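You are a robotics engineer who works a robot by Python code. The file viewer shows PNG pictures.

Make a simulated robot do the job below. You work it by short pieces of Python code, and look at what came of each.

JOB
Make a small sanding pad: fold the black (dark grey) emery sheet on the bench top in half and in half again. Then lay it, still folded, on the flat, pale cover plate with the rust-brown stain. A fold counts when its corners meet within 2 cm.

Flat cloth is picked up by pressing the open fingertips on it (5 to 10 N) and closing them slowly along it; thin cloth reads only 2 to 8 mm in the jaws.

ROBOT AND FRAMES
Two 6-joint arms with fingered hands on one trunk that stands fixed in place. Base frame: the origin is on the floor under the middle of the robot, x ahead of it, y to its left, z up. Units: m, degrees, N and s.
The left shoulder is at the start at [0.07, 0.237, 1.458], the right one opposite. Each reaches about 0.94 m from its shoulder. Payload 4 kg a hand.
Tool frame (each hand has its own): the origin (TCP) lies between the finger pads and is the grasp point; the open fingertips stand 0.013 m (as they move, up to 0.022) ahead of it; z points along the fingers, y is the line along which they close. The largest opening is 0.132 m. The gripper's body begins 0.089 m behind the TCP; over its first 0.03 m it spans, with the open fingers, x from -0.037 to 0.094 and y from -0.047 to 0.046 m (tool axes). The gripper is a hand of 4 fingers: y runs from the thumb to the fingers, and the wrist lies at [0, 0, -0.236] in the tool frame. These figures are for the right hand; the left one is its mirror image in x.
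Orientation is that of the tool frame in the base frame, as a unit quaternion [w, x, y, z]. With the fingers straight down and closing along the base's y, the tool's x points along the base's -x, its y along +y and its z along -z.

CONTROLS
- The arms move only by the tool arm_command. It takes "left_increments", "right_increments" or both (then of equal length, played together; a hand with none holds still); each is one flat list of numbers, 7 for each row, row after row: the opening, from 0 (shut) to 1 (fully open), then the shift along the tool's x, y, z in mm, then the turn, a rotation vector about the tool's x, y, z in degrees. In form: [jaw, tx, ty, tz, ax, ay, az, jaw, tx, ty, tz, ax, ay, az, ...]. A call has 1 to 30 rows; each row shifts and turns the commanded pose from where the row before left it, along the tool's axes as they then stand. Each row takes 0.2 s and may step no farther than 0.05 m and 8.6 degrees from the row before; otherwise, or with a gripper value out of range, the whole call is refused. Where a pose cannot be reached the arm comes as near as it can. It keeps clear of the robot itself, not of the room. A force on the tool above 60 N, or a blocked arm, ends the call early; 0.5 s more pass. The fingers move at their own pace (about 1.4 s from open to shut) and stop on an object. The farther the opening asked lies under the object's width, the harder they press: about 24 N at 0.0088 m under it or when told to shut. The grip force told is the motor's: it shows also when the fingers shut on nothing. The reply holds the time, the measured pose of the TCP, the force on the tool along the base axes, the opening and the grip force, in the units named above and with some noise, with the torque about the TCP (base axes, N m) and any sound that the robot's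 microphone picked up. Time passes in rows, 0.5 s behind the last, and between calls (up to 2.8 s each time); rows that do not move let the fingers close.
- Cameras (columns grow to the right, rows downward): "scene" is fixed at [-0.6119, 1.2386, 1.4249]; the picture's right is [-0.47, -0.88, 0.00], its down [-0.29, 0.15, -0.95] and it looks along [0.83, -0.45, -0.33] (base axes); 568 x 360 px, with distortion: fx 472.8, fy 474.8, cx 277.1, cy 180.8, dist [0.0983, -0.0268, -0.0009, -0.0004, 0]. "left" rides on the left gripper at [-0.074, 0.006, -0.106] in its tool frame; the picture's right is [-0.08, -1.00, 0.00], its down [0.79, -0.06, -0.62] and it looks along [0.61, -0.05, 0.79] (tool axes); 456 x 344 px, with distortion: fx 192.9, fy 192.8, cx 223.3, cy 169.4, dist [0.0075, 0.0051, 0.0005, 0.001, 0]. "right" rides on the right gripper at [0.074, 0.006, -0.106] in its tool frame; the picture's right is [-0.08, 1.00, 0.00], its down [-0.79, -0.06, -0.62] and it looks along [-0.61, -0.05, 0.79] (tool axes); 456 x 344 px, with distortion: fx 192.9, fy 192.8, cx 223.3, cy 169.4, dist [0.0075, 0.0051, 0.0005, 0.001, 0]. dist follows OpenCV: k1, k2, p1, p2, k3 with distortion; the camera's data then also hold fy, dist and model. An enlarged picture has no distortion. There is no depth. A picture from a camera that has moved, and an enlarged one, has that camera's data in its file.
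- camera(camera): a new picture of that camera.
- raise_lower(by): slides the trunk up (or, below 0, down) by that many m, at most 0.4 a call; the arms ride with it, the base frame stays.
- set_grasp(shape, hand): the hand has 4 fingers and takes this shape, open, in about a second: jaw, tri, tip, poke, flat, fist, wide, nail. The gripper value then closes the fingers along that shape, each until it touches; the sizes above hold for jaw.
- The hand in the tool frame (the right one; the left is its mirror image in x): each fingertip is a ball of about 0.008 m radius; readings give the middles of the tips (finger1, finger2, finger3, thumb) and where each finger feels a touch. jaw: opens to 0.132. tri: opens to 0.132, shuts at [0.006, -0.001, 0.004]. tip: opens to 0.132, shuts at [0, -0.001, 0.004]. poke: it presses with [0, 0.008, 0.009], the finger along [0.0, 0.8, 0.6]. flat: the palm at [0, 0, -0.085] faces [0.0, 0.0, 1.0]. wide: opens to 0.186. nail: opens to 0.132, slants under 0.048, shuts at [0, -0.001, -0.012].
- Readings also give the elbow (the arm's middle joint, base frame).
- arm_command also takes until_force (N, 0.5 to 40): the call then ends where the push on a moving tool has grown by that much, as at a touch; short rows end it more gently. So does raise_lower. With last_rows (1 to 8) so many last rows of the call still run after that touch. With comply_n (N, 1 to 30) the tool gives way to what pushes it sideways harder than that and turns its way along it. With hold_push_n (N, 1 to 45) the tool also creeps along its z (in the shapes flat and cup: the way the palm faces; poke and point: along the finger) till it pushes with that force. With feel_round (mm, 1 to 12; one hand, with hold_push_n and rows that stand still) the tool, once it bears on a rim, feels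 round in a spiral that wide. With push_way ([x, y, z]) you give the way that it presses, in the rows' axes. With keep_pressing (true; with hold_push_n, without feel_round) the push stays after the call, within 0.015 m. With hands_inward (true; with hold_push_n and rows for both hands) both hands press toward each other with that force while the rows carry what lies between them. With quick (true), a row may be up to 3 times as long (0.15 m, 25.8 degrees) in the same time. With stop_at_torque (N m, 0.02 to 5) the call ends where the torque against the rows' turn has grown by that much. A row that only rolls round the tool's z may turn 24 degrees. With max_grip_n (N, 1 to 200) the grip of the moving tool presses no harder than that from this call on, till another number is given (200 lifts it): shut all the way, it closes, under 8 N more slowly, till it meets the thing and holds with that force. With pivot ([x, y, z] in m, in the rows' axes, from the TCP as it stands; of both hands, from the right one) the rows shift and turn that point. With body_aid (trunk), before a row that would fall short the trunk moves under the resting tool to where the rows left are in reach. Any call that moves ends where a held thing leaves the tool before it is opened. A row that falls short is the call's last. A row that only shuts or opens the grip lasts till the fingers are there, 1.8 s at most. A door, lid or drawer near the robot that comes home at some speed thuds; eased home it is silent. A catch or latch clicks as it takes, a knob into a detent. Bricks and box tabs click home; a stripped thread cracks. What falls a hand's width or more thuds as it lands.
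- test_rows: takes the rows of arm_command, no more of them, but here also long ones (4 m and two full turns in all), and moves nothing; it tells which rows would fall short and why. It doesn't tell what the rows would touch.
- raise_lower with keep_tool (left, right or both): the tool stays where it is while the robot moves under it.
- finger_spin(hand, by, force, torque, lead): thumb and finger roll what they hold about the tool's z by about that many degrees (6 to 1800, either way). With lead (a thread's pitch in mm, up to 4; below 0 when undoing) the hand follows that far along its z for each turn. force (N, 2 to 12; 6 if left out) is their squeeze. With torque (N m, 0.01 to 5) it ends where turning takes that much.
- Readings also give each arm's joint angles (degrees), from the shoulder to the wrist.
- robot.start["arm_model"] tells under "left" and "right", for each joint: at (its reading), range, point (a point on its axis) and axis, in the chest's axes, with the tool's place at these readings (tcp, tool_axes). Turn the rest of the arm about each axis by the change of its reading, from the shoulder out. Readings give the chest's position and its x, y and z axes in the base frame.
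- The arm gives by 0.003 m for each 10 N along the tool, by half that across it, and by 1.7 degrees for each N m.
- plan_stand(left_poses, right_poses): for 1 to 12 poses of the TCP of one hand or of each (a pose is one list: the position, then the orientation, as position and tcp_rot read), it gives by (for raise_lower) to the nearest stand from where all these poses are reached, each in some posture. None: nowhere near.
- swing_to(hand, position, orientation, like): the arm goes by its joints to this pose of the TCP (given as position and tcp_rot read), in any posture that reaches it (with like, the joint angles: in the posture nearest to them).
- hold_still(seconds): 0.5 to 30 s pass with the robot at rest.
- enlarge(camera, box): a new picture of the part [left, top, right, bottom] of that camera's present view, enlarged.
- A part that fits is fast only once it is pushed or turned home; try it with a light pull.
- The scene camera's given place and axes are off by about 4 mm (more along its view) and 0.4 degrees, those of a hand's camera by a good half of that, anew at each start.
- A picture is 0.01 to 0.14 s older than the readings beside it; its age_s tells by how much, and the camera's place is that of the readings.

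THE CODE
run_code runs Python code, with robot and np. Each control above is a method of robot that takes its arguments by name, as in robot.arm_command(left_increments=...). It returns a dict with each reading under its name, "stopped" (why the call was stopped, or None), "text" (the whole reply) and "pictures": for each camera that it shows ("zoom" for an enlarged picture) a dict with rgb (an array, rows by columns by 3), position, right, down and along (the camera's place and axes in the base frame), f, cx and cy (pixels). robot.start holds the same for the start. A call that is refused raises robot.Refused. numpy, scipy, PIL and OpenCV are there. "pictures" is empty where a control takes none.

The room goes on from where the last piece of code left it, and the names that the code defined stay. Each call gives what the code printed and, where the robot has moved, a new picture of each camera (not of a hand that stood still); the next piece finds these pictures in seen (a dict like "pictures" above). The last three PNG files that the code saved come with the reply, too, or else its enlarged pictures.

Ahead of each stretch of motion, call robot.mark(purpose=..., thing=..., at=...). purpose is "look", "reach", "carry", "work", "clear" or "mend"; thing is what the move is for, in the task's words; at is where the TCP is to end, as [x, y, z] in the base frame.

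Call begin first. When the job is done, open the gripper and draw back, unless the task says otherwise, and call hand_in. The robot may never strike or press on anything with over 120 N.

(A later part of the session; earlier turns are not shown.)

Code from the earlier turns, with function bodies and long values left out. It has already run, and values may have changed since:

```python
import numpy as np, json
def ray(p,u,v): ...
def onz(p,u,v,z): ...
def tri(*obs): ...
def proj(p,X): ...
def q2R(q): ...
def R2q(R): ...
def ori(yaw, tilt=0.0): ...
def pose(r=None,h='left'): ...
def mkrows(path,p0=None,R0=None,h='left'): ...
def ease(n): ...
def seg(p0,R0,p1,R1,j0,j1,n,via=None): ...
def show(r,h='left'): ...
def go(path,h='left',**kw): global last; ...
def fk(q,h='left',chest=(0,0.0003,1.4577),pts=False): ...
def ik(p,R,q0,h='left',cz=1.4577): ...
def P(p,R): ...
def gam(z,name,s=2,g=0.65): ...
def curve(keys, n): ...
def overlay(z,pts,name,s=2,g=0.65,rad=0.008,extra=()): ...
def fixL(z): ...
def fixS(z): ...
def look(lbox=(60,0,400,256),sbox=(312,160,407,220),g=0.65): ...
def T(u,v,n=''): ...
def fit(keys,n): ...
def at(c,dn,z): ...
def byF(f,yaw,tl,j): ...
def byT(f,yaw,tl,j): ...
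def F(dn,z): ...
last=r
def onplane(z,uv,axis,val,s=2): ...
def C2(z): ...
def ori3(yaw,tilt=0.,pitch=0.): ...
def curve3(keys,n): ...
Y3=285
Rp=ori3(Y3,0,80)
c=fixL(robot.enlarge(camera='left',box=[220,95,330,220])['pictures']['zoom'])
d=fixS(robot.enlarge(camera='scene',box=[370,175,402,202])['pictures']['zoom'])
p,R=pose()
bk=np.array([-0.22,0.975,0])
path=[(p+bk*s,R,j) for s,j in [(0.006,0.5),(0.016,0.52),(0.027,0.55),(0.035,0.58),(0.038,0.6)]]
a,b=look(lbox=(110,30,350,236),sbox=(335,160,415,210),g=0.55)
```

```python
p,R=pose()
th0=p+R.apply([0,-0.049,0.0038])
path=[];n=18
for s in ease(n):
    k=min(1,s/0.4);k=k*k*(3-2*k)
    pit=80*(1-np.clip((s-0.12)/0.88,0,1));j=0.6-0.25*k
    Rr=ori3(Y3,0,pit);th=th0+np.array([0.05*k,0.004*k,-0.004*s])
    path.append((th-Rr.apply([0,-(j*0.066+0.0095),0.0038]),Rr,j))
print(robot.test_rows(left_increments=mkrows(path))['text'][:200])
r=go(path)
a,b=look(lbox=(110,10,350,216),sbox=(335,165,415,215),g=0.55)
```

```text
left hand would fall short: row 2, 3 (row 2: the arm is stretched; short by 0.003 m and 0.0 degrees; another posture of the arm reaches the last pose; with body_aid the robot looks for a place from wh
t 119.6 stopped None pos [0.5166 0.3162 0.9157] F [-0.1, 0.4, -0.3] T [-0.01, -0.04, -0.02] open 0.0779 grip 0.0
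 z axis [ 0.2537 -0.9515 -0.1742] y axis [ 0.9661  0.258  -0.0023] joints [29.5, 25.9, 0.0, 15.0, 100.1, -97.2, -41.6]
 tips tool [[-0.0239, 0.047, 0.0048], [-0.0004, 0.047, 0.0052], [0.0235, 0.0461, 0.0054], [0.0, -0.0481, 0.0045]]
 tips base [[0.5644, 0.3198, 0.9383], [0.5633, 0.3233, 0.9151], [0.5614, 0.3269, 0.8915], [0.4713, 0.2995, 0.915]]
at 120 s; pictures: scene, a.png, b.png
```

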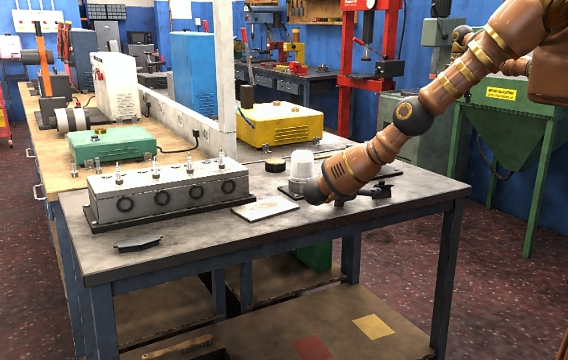

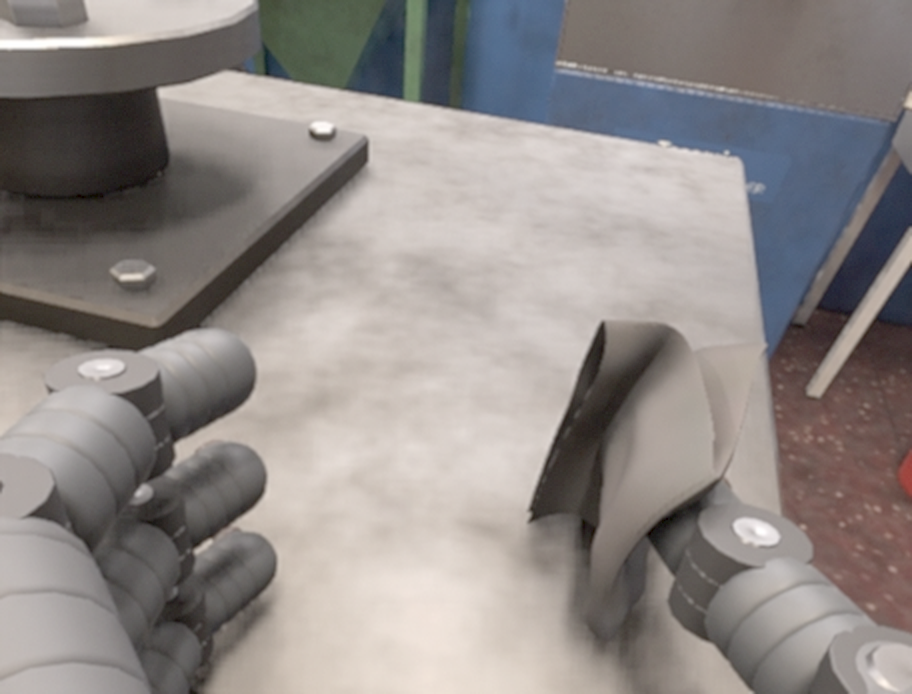

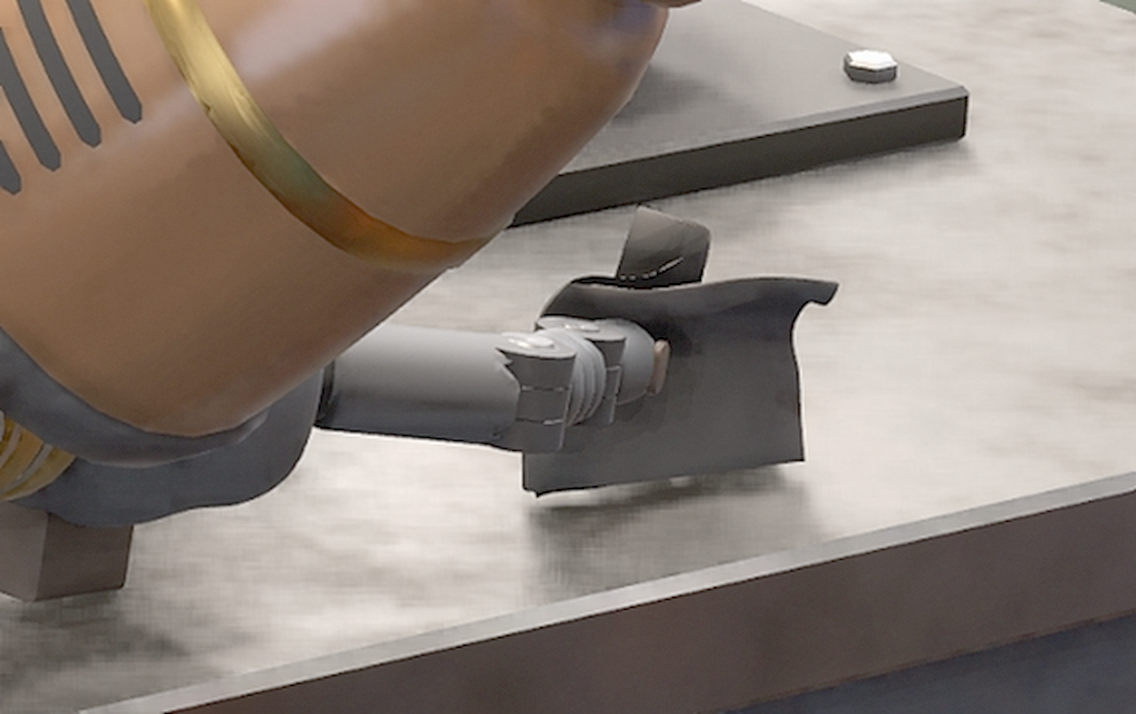

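```python
print(last['text'][-300:])
p,R=pose()
th0=p+R.apply([0,-0.049,0.0038])
path=[];n=18
for s in ease(n):
    k=min(1,s/0.45);k=k*k*(3-2*k)
    pit=80*(1-s);j=0.6-0.3*k
    Rr=ori3(Y3,0,pit);th=th0+np.array([0.05*k,-0.012*min(1,s/0.2),-0.003*s])
    path.append((th-Rr.apply([0,-(j*0.066+0.0095),0.0038]),Rr,j))
tr=robot.test_rows(left_increments=mkrows(path))['text'];print(tr[:200])
if tr.startswith('every'):
    r=go(path)
    a,b=look(lbox=(110,10,350,216),sbox=(335,165,415,215),g=0.55)
```

```text
0.0, 0.0, 59.8, 0.0, -110.8, -90.0]
right_elbow: [0.3682, -0.2382, 1.257]
left joints allow a turn about the tool's z of: [130.0, -220.0]
trunk travel left (down, up): [-0.94, 0.0]
chest position: [-0.0001, 0.0001, 1.4574]
chest axes: [[1.0, 0.0, -0.0003], [0.0, 1.0, -0.0001], [0.0003, 0.0001, 1.0]]
every row is in reach
left fingertips at the last pose, as now bent (base frame): [[0.6, 0.285, 0.91], [0.594, 0.308, 0.91], [0.587, 0.33, 0.91], [0.502, 0.283, 0.911]]
t 123.7 stopped None pos [0.549  0.2952 0.9152] F [-0.5, -0.4, 0.3] T [-0.03, -0.02, -0.01] open 0.0398 grip 0.0
 z axis [ 0.0044 -0.0008 -1.    ] y axis [0.9647 0.2635 0.004 ] joints [17.4, 7.7, 0.0, 81.8, 7.5, -99.1, 14.2]
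 tips tool [[-0.0235, 0.0283, 0.0051], [-0.0002, 0.028, 0.0045], [0.0225, 0.0283, 0.0053], [-0.0006, -0.0293, 0.0032]]
 tips base [[0.5825, 0.28, 0.9103], [0.5761, 0.3024, 0.9108], [0.5704, 0.3244, 0.91], [0.5209, 0.2869, 0.9119]]
at 124 s; pictures: scene, left, a.png, b.png
```

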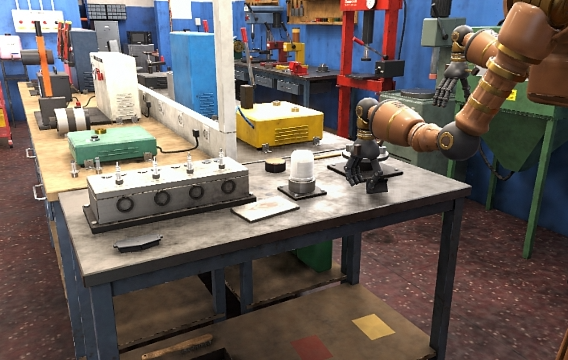

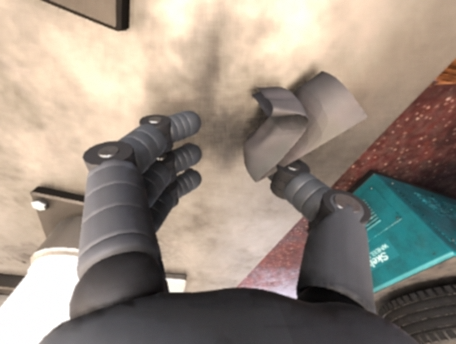

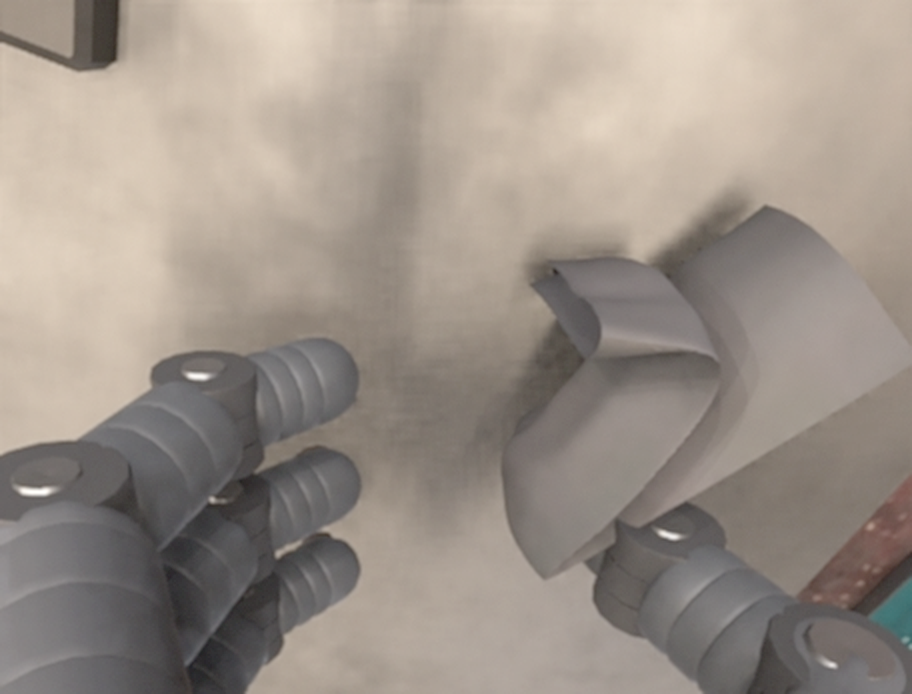

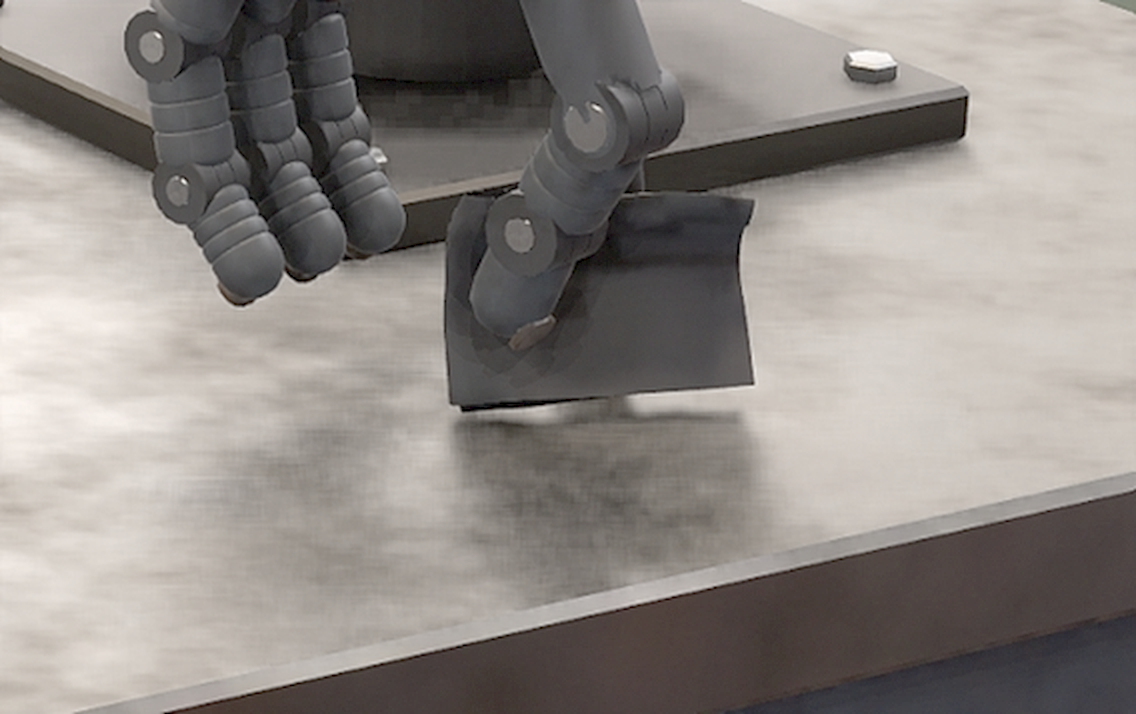

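```python
T((908,362),(753,200),'near spine end');T((766,206),(753,383),'near corner');T((545,578),(465,196),'spine apex')
p,R=pose()
for n,uv,z in [('far corner L',(531,283),0.882),('far corner R',(555,262),0.879),('far edge valley',(640,262),0.882),('far spine kink',(720,362),0.928),('far spine end',(598,355),0.932),('far V vertex',(503,460),0.91)]:
    X=onz(a,uv[0]/2,uv[1]/2,z);print(n,X,R.inv().apply(X-p))
print('edge apex',onz(b,231,204,0.881))
c=fixL(robot.enlarge(camera='left',box=[230,60,380,195])['pictures']['zoom']);gam(c,'a.png',s=3,g=0.6)
d=fixS(robot.enlarge(camera='scene',box=[360,172,395,200])['pictures']['zoom']);gam(d,'b.png',s=2,g=0.45)
```

```text
near spine end [0.5023 0.238  0.932 ] 0.0003 tool [-0.0429 -0.0601 -0.0169]
near corner [0.5094 0.2285 0.8836] 0.0007 tool [-0.0538 -0.0559  0.0315]
spine apex [0.5337 0.294  0.932 ] 0.0011 tool [ 0.0028 -0.015  -0.0169]
far corner L [0.5458 0.2579 0.882 ] [-0.0351 -0.0131  0.0332]
far corner R [0.5422 0.253  0.879 ] [-0.0388 -0.0179  0.0362]
far edge valley [0.5266 0.2466 0.882 ] [-0.041  -0.0345  0.0331]
far spine kink [0.525 0.248 0.928] [-0.0393 -0.0355 -0.0129]
far spine end [0.5444 0.252  0.932 ] [-0.0405 -0.0158 -0.0168]
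far V vertex [0.5431 0.2843 0.91  ] [-0.0089 -0.0085  0.0052]
edge apex [0.533  0.2926 0.881 ]
at 124 s; pictures: a.png, b.png
```

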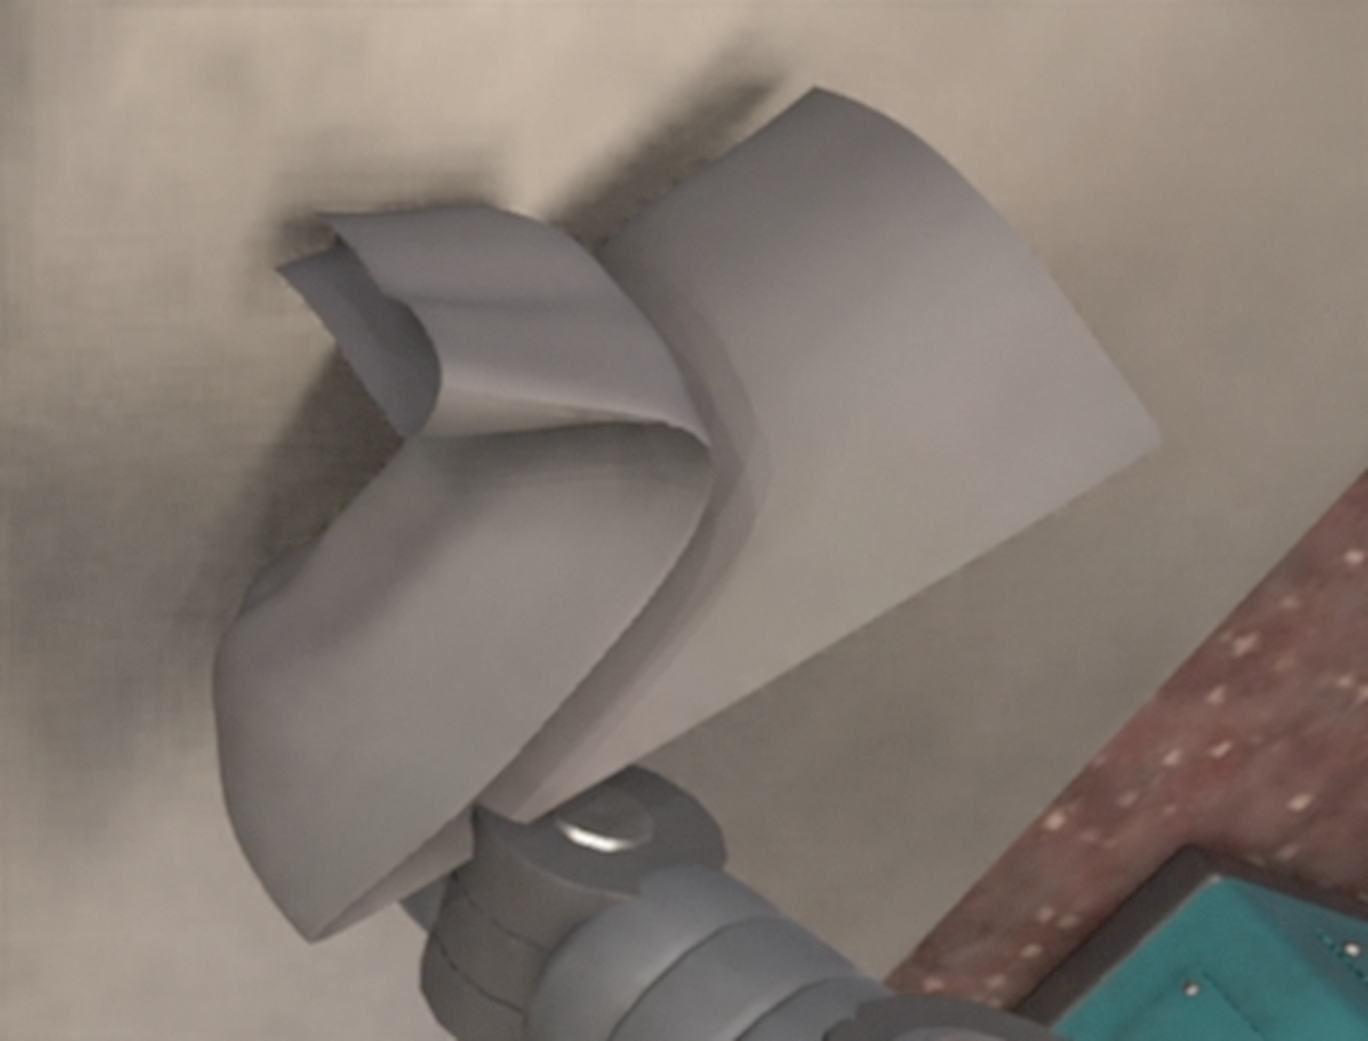

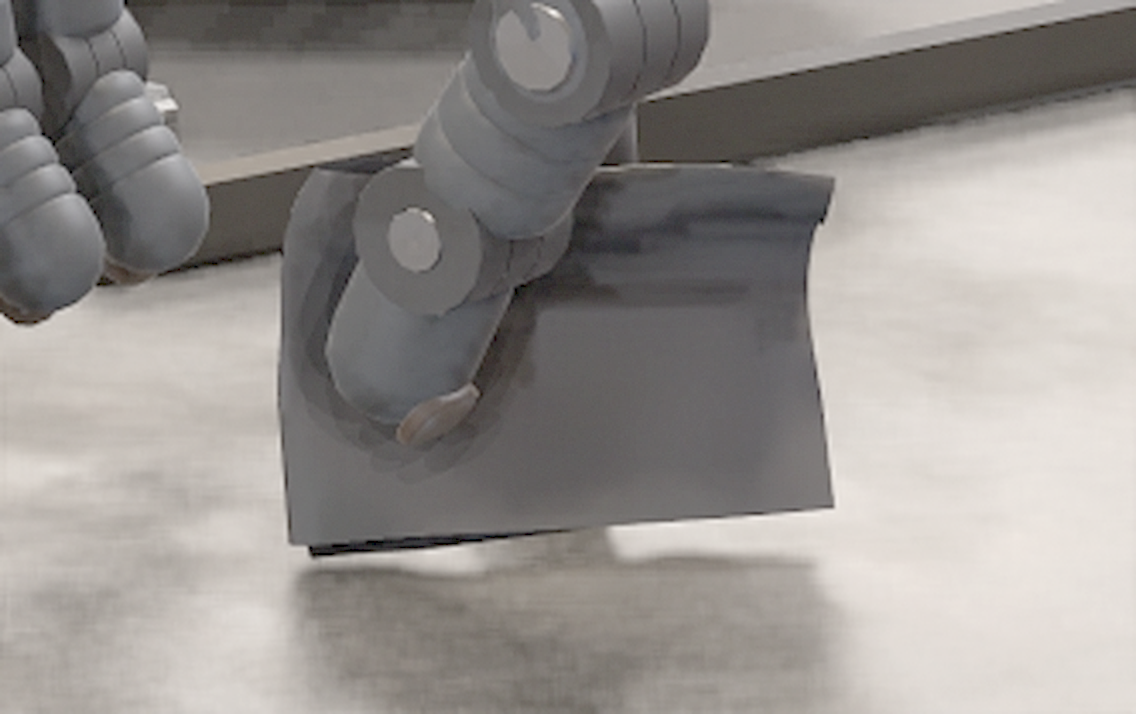

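```python
p,R=pose()
th0=p+R.apply([0,-0.0293,0.0032])
dv=np.array([-0.80,0.60,0])
def byT3(t,yaw,j): return np.array(t)-ori(yaw).apply([0,-(j*0.066+0.0095),0.0035])
keys=[(p,Y3,0,0,0.3),(byT3(th0+dv*0.022+[0,0,0.004],Y3+3,0.42),Y3+3,0,0,0.42),(byT3(th0+dv*0.035+[0,0,0.035],Y3+15,0.42),Y3+15,0,0,0.42),([0.515,0.30,0.972],325,0,0,0.35)]
path=curve3(keys,12)
r=go(path)
a,b=look(lbox=(110,10,350,216),sbox=(335,165,415,215),g=0.55)
```

```text
t 126.4 stopped None pos [0.5156 0.3004 0.9716] F [0.1, -0.3, -0.2] T [0.03, 0.03, -0.01] open 0.0471 grip 0.0
 z axis [ 0.  0. -1.] y axis [0.576  0.8175 0.    ] joints [13.5, 10.2, 0.0, 96.3, 10.5, -109.8, 56.0]
 tips tool [[-0.0229, 0.0318, 0.005], [0.0003, 0.0319, 0.0049], [0.0229, 0.0313, 0.005], [-0.0006, -0.0325, 0.0044]]
 tips base [[0.5526, 0.3132, 0.9666], [0.5337, 0.3267, 0.9667], [0.5149, 0.3392, 0.9666], [0.4974, 0.2735, 0.9672]]
at 126 s; pictures: scene, left, a.png, b.png
```

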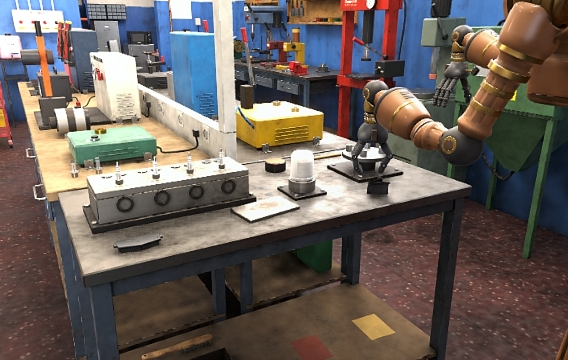

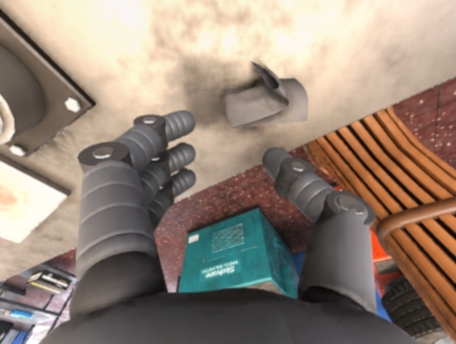

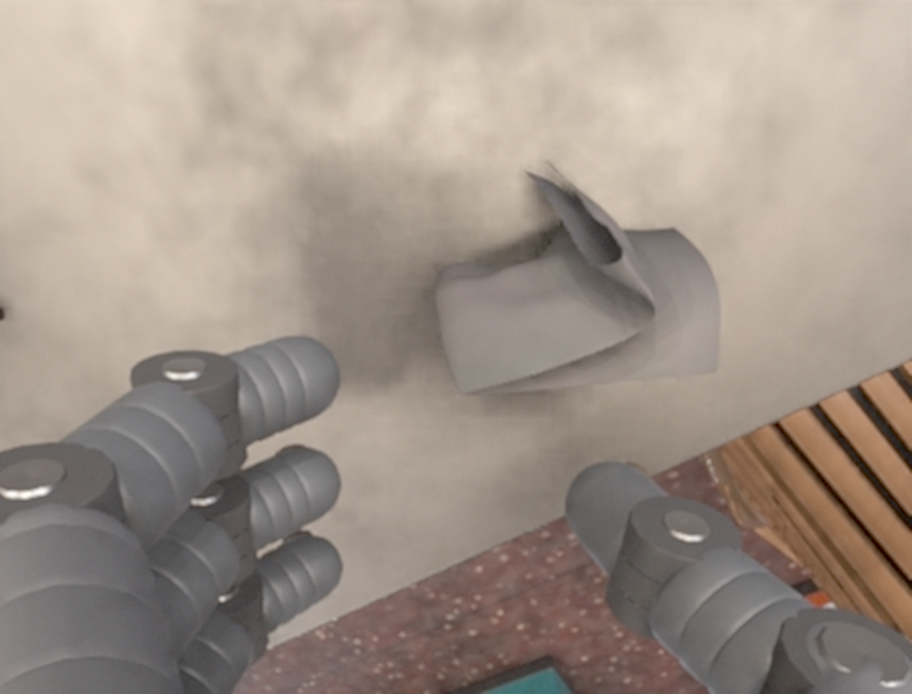

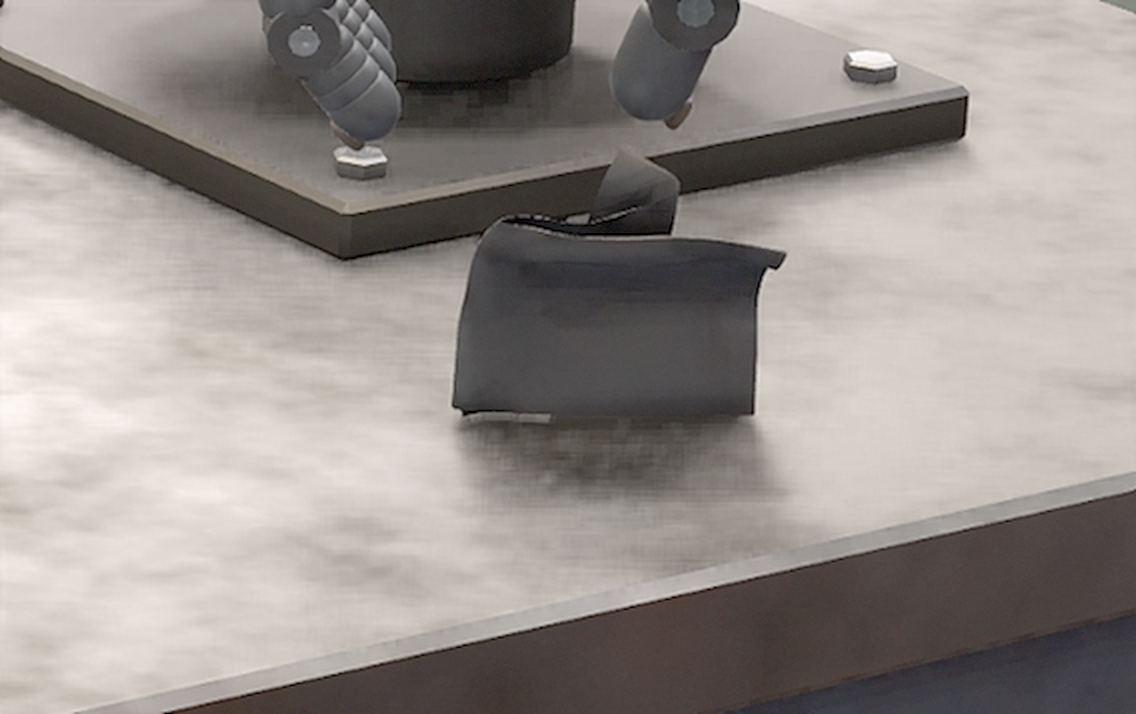

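```python
T((717,372),(787,253),'near spine end');T((462,392),(497,222),'spine apex');T((615,264),(625,148),'far spine end');T((672,228),(754,414),'near corner');T((443,268),(457,410),'edge apex');T((654,308),(674,232),'far spine kink')
```

```text
near spine end [0.4881 0.2395 0.9239] 0.0004 tool [-0.0126 -0.0656  0.0477]
spine apex [0.5193 0.2957 0.9308] 0.0015 tool [-0.0058 -0.0017  0.0408]
far spine end [0.5303 0.2527 0.9383] 0.0 tool [-0.0395 -0.0305  0.0333]
near corner [0.5076 0.2293 0.8766] 0.0009 tool [-0.0345 -0.0627  0.095 ]
edge apex [0.5337 0.2918 0.8802] 0.0013 tool [-0.0198  0.0034  0.0914]
far spine kink [0.5124 0.2491 0.9236] 0.0023 tool [-0.027  -0.0438  0.048 ]
at 126 s; pictures: none, as the robot has not moved
```

```python
robot.mark(purpose='mend',thing='emery sheet: tip the pad flat',at=[0.508,0.298,0.932])
p,R=pose();Y4=337;J=0.04
keys=[(p,325,0,0,0.35),(byT3([0.529,0.279,0.955],Y4-3,0.1),Y4-3,0,0,0.1),(byT3([0.528,0.279,0.940],Y4,J),Y4,0,0,J),(byT3([0.517,0.284,0.932],Y4,J),Y4,0,0,J),(byT3([0.503,0.290,0.928],Y4,J),Y4,0,0,J)]
r=go(curve3(keys,12))
a,b=look(lbox=(110,40,350,246),sbox=(335,170,415,220),g=0.55)
```

```text
t 129.3 stopped None pos [0.5077 0.3007 0.9313] F [1.0, -0.5, 0.0] T [-0.02, -0.01, -0.01] open 0.0052 grip 0.2
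 z axis [ 0.0024  0.0016 -1.    ] y axis [0.39   0.9208 0.0024] joints [10.8, 9.9, 0.0, 93.1, 10.0, -103.8, 67.5]
 tips tool [[-0.023, 0.0102, 0.0049], [0.0002, 0.0112, 0.0048], [0.0232, 0.01, 0.0047], [-0.0001, -0.0118, 0.0028]]
 tips base [[0.5329, 0.3011, 0.9265], [0.5119, 0.3111, 0.9265], [0.4902, 0.319, 0.9266], [0.5032, 0.2898, 0.9285]]
at 129 s; pictures: scene, left, a.png, b.png
```

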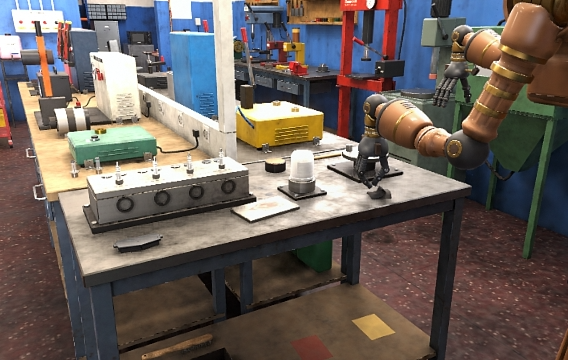

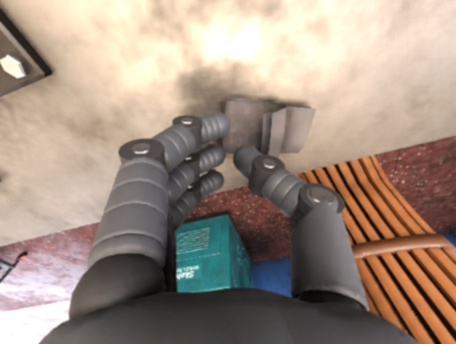

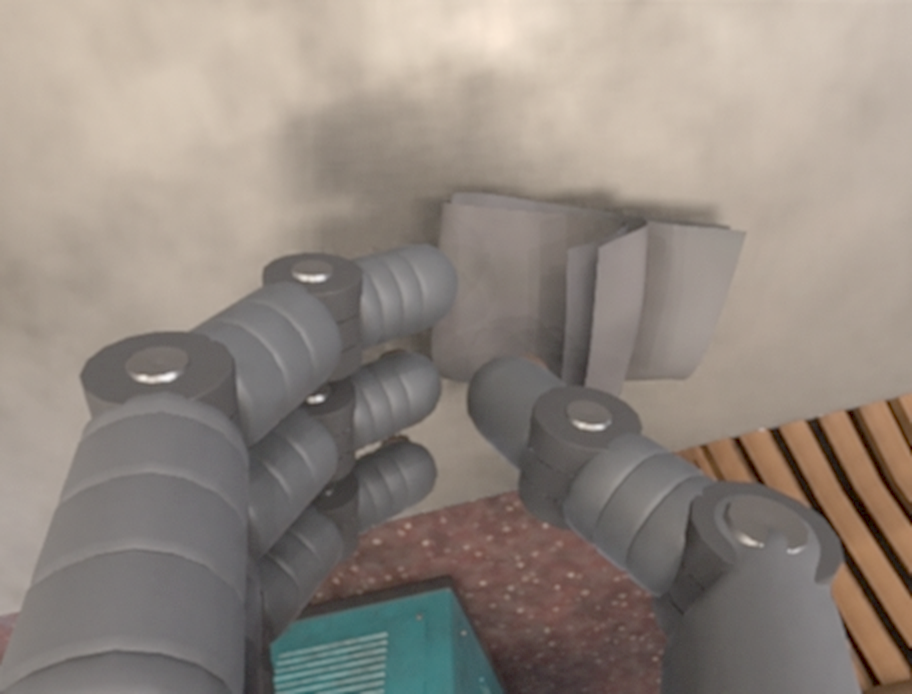

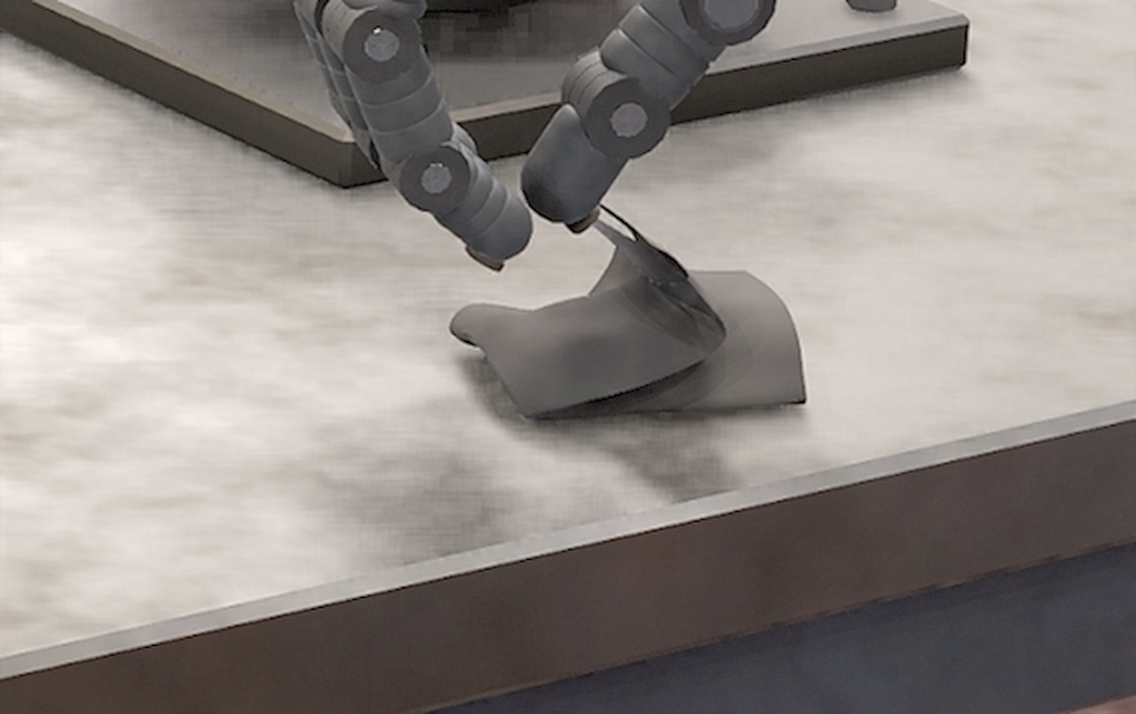

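```python
p,R=pose()
def tl_(X): return R.inv().apply(X-p)
for n,z_,uv,z in [('edge apex',a,(452,195),0.88),('near corner',a,(745,232),0.88),('spine apex',b,(528,417),0.879),('near spine end',b,(806,402),0.879)]:
    X=onz(z_,uv[0]/2,uv[1]/2,z);print(n,X,tl_(X))
T((688,378),(750,272),'near ridge end');T((436,365),(452,325),'crease ridge')
for x in (-0.02,0,0.012):
    print(x,'foot tip',onplane(b,(598,210),0,x),'foot spine end',onplane(b,(688,278),0,x),'spine kink',onplane(b,(724,340),0,x))
for z in (0.900,0.908,0.916):
    print(z,'L corner',tl_(onz(a,284,125,z)),'R corner',tl_(onz(a,299,123.5,z)),'foot mid',tl_(onz(a,293,190,z)))
```

```text
edge apex [0.5322 0.2917 0.88  ] [-0.026   0.0011  0.0513]
near corner [0.5007 0.2264 0.88  ] [-0.0225 -0.0713  0.0512]
spine apex [0.4895 0.3085 0.879 ] [ 0.0199 -0.      0.0523]
near spine end [0.4676 0.2477 0.879 ] [ 0.0164 -0.0646  0.0521]
near ridge end [0.4833 0.2512 0.9064] 0.0017 tool [ 0.0032 -0.0551  0.0248]
crease ridge [0.5038 0.3118 0.8977] 0.0065 tool [0.008  0.0086 0.0336]
-0.02 foot tip [-0.02   -0.0251  0.0181] foot spine end [-0.02   -0.0473  0.0352] spine kink [-0.02   -0.0569  0.0506]
0 foot tip [ 0.     -0.0187  0.0109] foot spine end [ 0.     -0.0406  0.0277] spine kink [ 0.     -0.05    0.0429]
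0.012 foot tip [ 0.012  -0.0148  0.0065] foot spine end [ 0.012  -0.0365  0.0232] spine kink [ 0.012  -0.0459  0.0382]
0.9 L corner [-0.0225 -0.024   0.0313] R corner [-0.0236 -0.0304  0.0313] foot mid [ 0.0104 -0.0353  0.0312]
0.908 L corner [-0.0256 -0.0221  0.0233] R corner [-0.0267 -0.028   0.0233] foot mid [ 0.0053 -0.0326  0.0232]
0.916 L corner [-0.0287 -0.0201  0.0153] R corner [-0.0297 -0.0257  0.0153] foot mid [ 0.0003 -0.03    0.0152]
at 129 s; pictures: none, as the robot has not moved
```

```python
robot.mark(purpose='work',thing='emery sheet: press the second crease',at=[0.512,0.297,0.90])
p,R=pose();J=0.025
ft=p+R.apply([-0.003,-0.0075,0]);ft[2]=0
ydir=R.apply([0,1,0]);ydir[2]=0
def FF(back,z): return ft+ydir*back+np.array([0,0,z])
tab=[(0.016,0.927,5),(0.014,0.927,12),(0.012,0.926,19),(0.010,0.924,26),(0.008,0.921,31),(0.005,0.916,33),(0.002,0.910,33),(0.0005,0.905,33)]
path=[(byF(FF(bk_,z),Y4,t,J),ori(Y4,t),J) for bk_,z,t in tab]
path2=[(byF(FF(0,z),Y4,33,J),ori(Y4,33),J) for z in (0.901,0.897,0.894,0.892,0.890,0.888,0.886)]
print(robot.test_rows(left_increments=mkrows(path+path2))['text'][:100])
r=go(path)
r=go(path2,until_force=10)
a,b=look(lbox=(110,40,350,246),sbox=(335,170,415,220),g=0.55)
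```

```text
every row is in reach
left fingertips at the last pose, as now bent (base frame): [[0.528, 0.284, 0.
t 131.2 stopped None pos [0.5056 0.2867 0.9153] F [0.3, 0.1, 0.2] T [0.0, -0.01, -0.03] open 0.0037 grip 0.0
 z axis [-0.2145 -0.5003 -0.8389] y axis [ 0.3309  0.7708 -0.5444] joints [20.6, 19.0, 0.0, 66.9, 46.9, -104.9, 63.0]
 tips tool [[-0.0222, 0.0087, 0.0054], [0.0001, 0.0103, 0.0057], [0.0232, 0.01, 0.0047], [-0.0001, -0.011, 0.0029]]
 tips base [[0.5277, 0.2819, 0.906], [0.5077, 0.2918, 0.9049], [0.4866, 0.3012, 0.9059], [0.5014, 0.2767, 0.9189]]
t 133.1 stopped None pos [0.5054 0.2881 0.8968] F [-0.8, 0.2, 7.7] T [0.01, 0.05, 0.02] open 0.0035 grip 0.0
 z axis [-0.2086 -0.502  -0.8393] y axis [ 0.3249  0.7739 -0.5436] joints [21.0, 18.5, 0.0, 63.3, 45.8, -102.4, 61.1]
 tips tool [[-0.0222, 0.0087, 0.0054], [-0.0003, 0.0083, 0.0039], [0.0235, 0.0074, 0.0038], [-0.0001, -0.011, 0.0029]]
 tips base [[0.5276, 0.2836, 0.8876], [0.5076, 0.2924, 0.889], [0.4853, 0.301, 0.8895], [0.5013, 0.2781, 0.9003]]
at 133 s; pictures: scene, left, a.png, b.png
```

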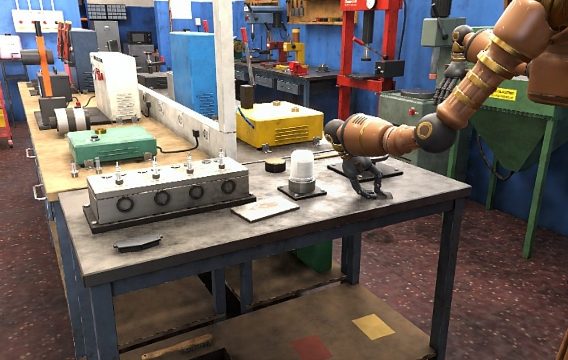

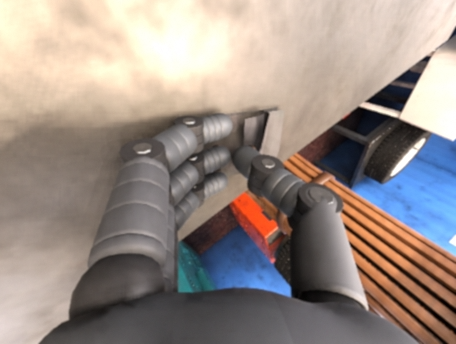

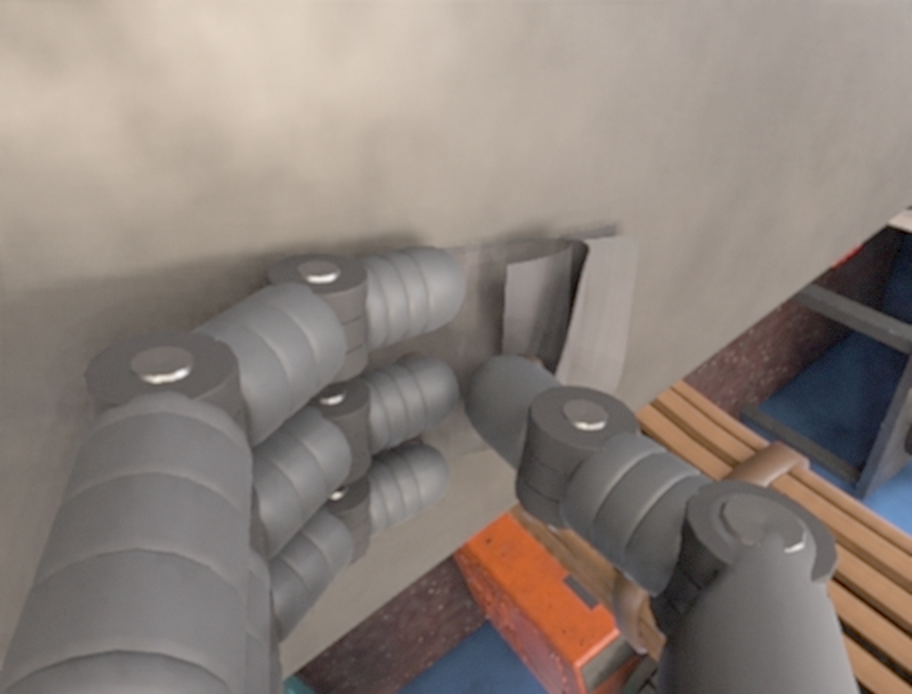

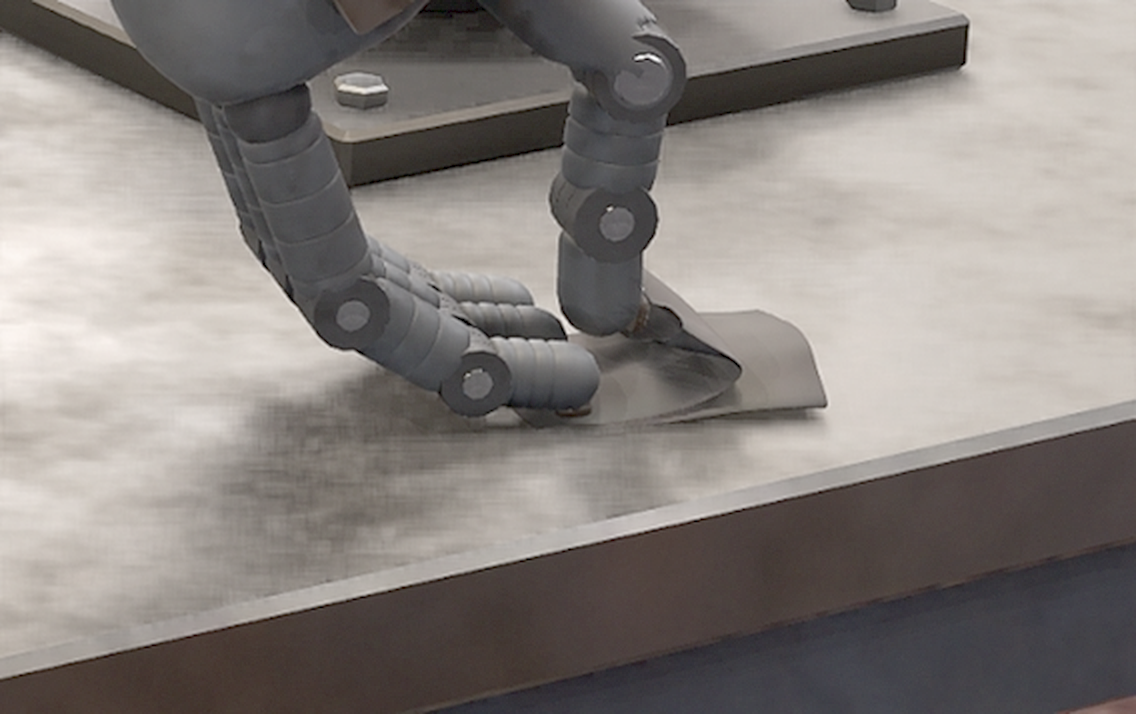

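```python
c=fixL(robot.enlarge(camera='left',box=[215,95,305,175])['pictures']['zoom']);gam(c,'a.png',s=2,g=0.55)
d=fixS(robot.enlarge(camera='scene',box=[368,184,396,202])['pictures']['zoom']);gam(d,'b.png',s=2,g=0.5)
p,R=pose()
e1=-np.array([np.cos(np.radians(67)),np.sin(np.radians(67)),0]);e2=np.array([e1[1],-e1[0],0])*1.0
if e2[0]>0:e2=-e2
O=np.array([0.5076,0.2924,0.878])
def loc(X): X=np.array(X)-O;return np.array([X@e1,X@e2,X[2]]).round(4)
def onlat(z,uv,lat,s=2):
    o,dd=ray(z,(uv[0]+.5)/s-.5,(uv[1]+.5)/s-.5);t=(lat-(o-O)@e2)/(dd@e2);return loc(o+t*dd)
print('thumb',loc(p+R.apply(last['left_fingertips'][3])))
print('spine apex',onlat(b,(535,427),0.025),'spine kink',onlat(b,(742,372),0.023),'foot spine end',onlat(b,(682,322),0.022),'near spine end',onlat(b,(828,406),0.022),loc(onz(b,414,203,0.879)),loc(onz(b,267,213,0.879)))
for lat in (-0.024,-0.028):print(lat,'L corner',onlat(a,(505,265),lat),'R corner',onlat(a,(583,240),lat),'near corner',onlat(a,(635,236),lat))
```

```text
thumb [0.0156 0.0002 0.0223]
spine apex [-0.0068  0.025  -0.0005] spine kink [0.0402 0.023  0.0102] foot spine end [0.0259 0.022  0.0222] near spine end [0.0609 0.022  0.001 ] [0.0609 0.0223 0.001 ] [-0.008   0.0285  0.001 ]
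-0.024 L corner [ 0.0192 -0.024   0.0082] R corner [ 0.0442 -0.024   0.0041] near corner [ 0.0578 -0.024   0.0068]
-0.028 L corner [ 0.0128 -0.028   0.0154] R corner [ 0.0358 -0.028   0.0117] near corner [ 0.0484 -0.028   0.0142]
at 133 s; pictures: a.png, b.png
```

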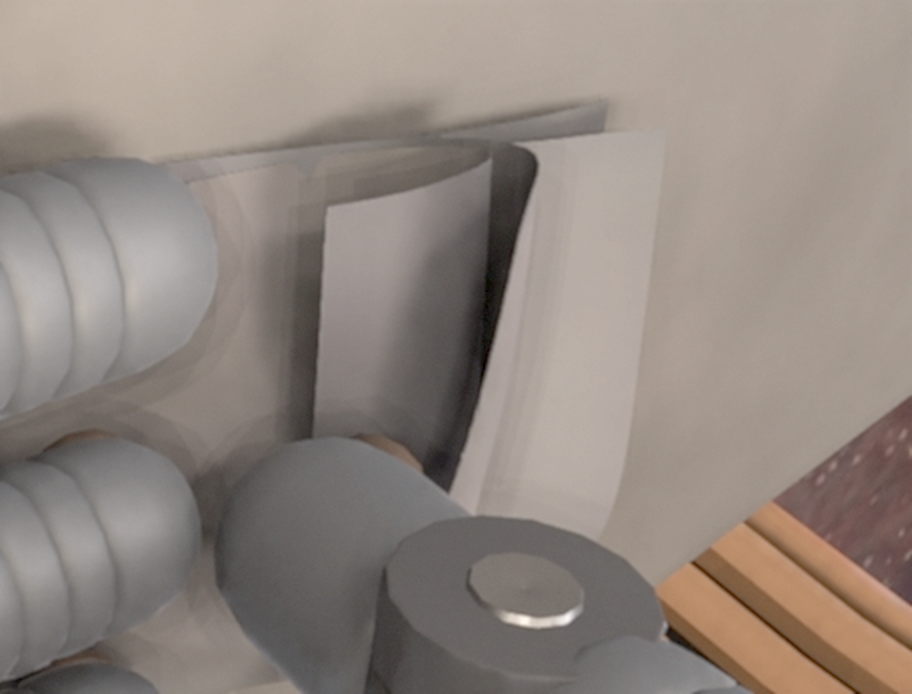

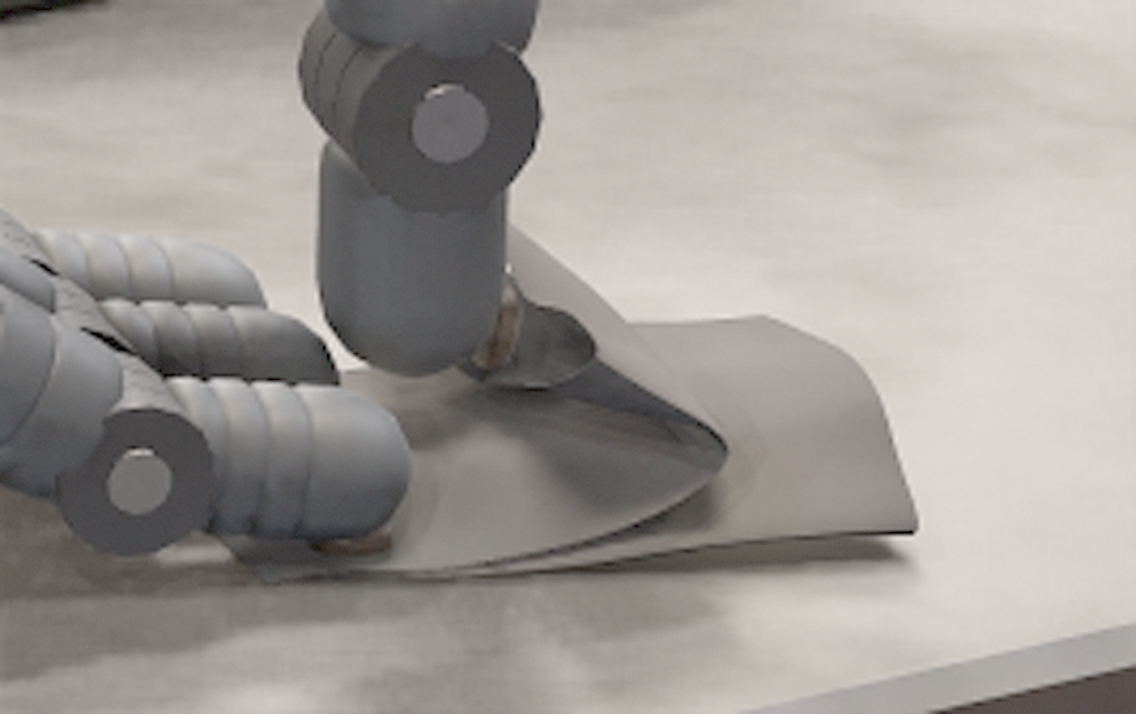

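```python
robot.mark(purpose='mend',thing='emery sheet: unfold the bent end',at=[0.493,0.258,0.895])
def byFT(ff,fz,tf,tz,yaw=Y4,lat=0.0):
    # finger2 centre at (ff,fz), thumb centre at (tf,tz) in the pad's forward/height coordinates
    Fp=O+e1*ff+e2*lat+np.array([0,0,fz]);Tp=O+e1*tf+e2*lat+np.array([0,0,tz])
    D=np.hypot(tf-ff,tz-fz);gap=np.sqrt(D*D-0.0018**2)-0.0177
    t=np.degrees(np.arctan2(tz-fz,tf-ff)-np.arcsin(0.0018/D))
    j=max(gap/0.132,0)
    return (byF(Fp,yaw,t,j),ori(yaw,t),j)
tab=[(0,0.008,0.018,0.023),(0.0005,0.008,0.023,0.0275),(0.001,0.008,0.030,0.034),(0.002,0.008,0.038,0.040),(0.0025,0.008,0.047,0.045),(0.003,0.0085,0.056,0.046),(0.004,0.009,0.064,0.043),(0.005,0.009,0.070,0.037),(0.006,0.009,0.073,0.030),(0.0065,0.0095,0.074,0.023),(0.007,0.0095,0.074,0.017),(0.007,0.0095,0.0735,0.013)]
path=[byFT(*t) for t in tab]
m=np.array(mkrows(path)).reshape(-1,7);print(m.round(2))
r=go(path)
a,b=look(lbox=(140,80,340,230),sbox=(355,180,405,212),g=0.55)
```

```text
[[ 0.04 -0.34 -0.89  0.98  2.47  0.24  0.19]
 [ 0.09 -0.   -3.4  -0.22  2.05  0.   -0.  ]
 [ 0.16 -0.   -4.83 -0.28  1.78 -0.    0.  ]
 [ 0.23 -0.   -5.36  0.53  0.26 -0.   -0.  ]
 [ 0.3   0.   -5.37  1.08 -1.53 -0.    0.  ]
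 [ 0.36 -0.   -4.51  2.29 -4.27 -0.    0.  ]
 [ 0.39  0.   -3.46  3.49 -5.65  0.   -0.  ]
 [ 0.4  -0.   -2.12  4.25 -6.2   0.   -0.  ]
 [ 0.4   0.   -0.98  3.95 -5.91  0.   -0.  ]
 [ 0.39  0.   -0.27  3.29 -6.12  0.    0.  ]
 [ 0.38 -0.   -0.09  2.96 -4.95  0.   -0.  ]
 [ 0.37  0.    0.17  1.94 -3.39  0.    0.  ]]
t 136.0 stopped None pos [0.4925 0.2576 0.8948] F [1.7, 0.6, 8.0] T [0.28, -0.07, -0.03] open 0.0493 grip 0.0
 z axis [-0.0052 -0.0153 -0.9999] y axis [ 0.3936  0.9191 -0.0161] joints [8.1, 3.7, 0.0, 91.1, 4.6, -99.6, 67.0]
 tips tool [[-0.0231, 0.0336, 0.0054], [-0.0003, 0.033, 0.0049], [0.0236, 0.033, 0.0043], [0.0003, -0.0324, 0.0029]]
 tips base [[0.5269, 0.2793, 0.8889], [0.5057, 0.2877, 0.8894], [0.4838, 0.2972, 0.8899], [0.4795, 0.2279, 0.8924]]
at 136 s; pictures: scene, left, a.png, b.png
```

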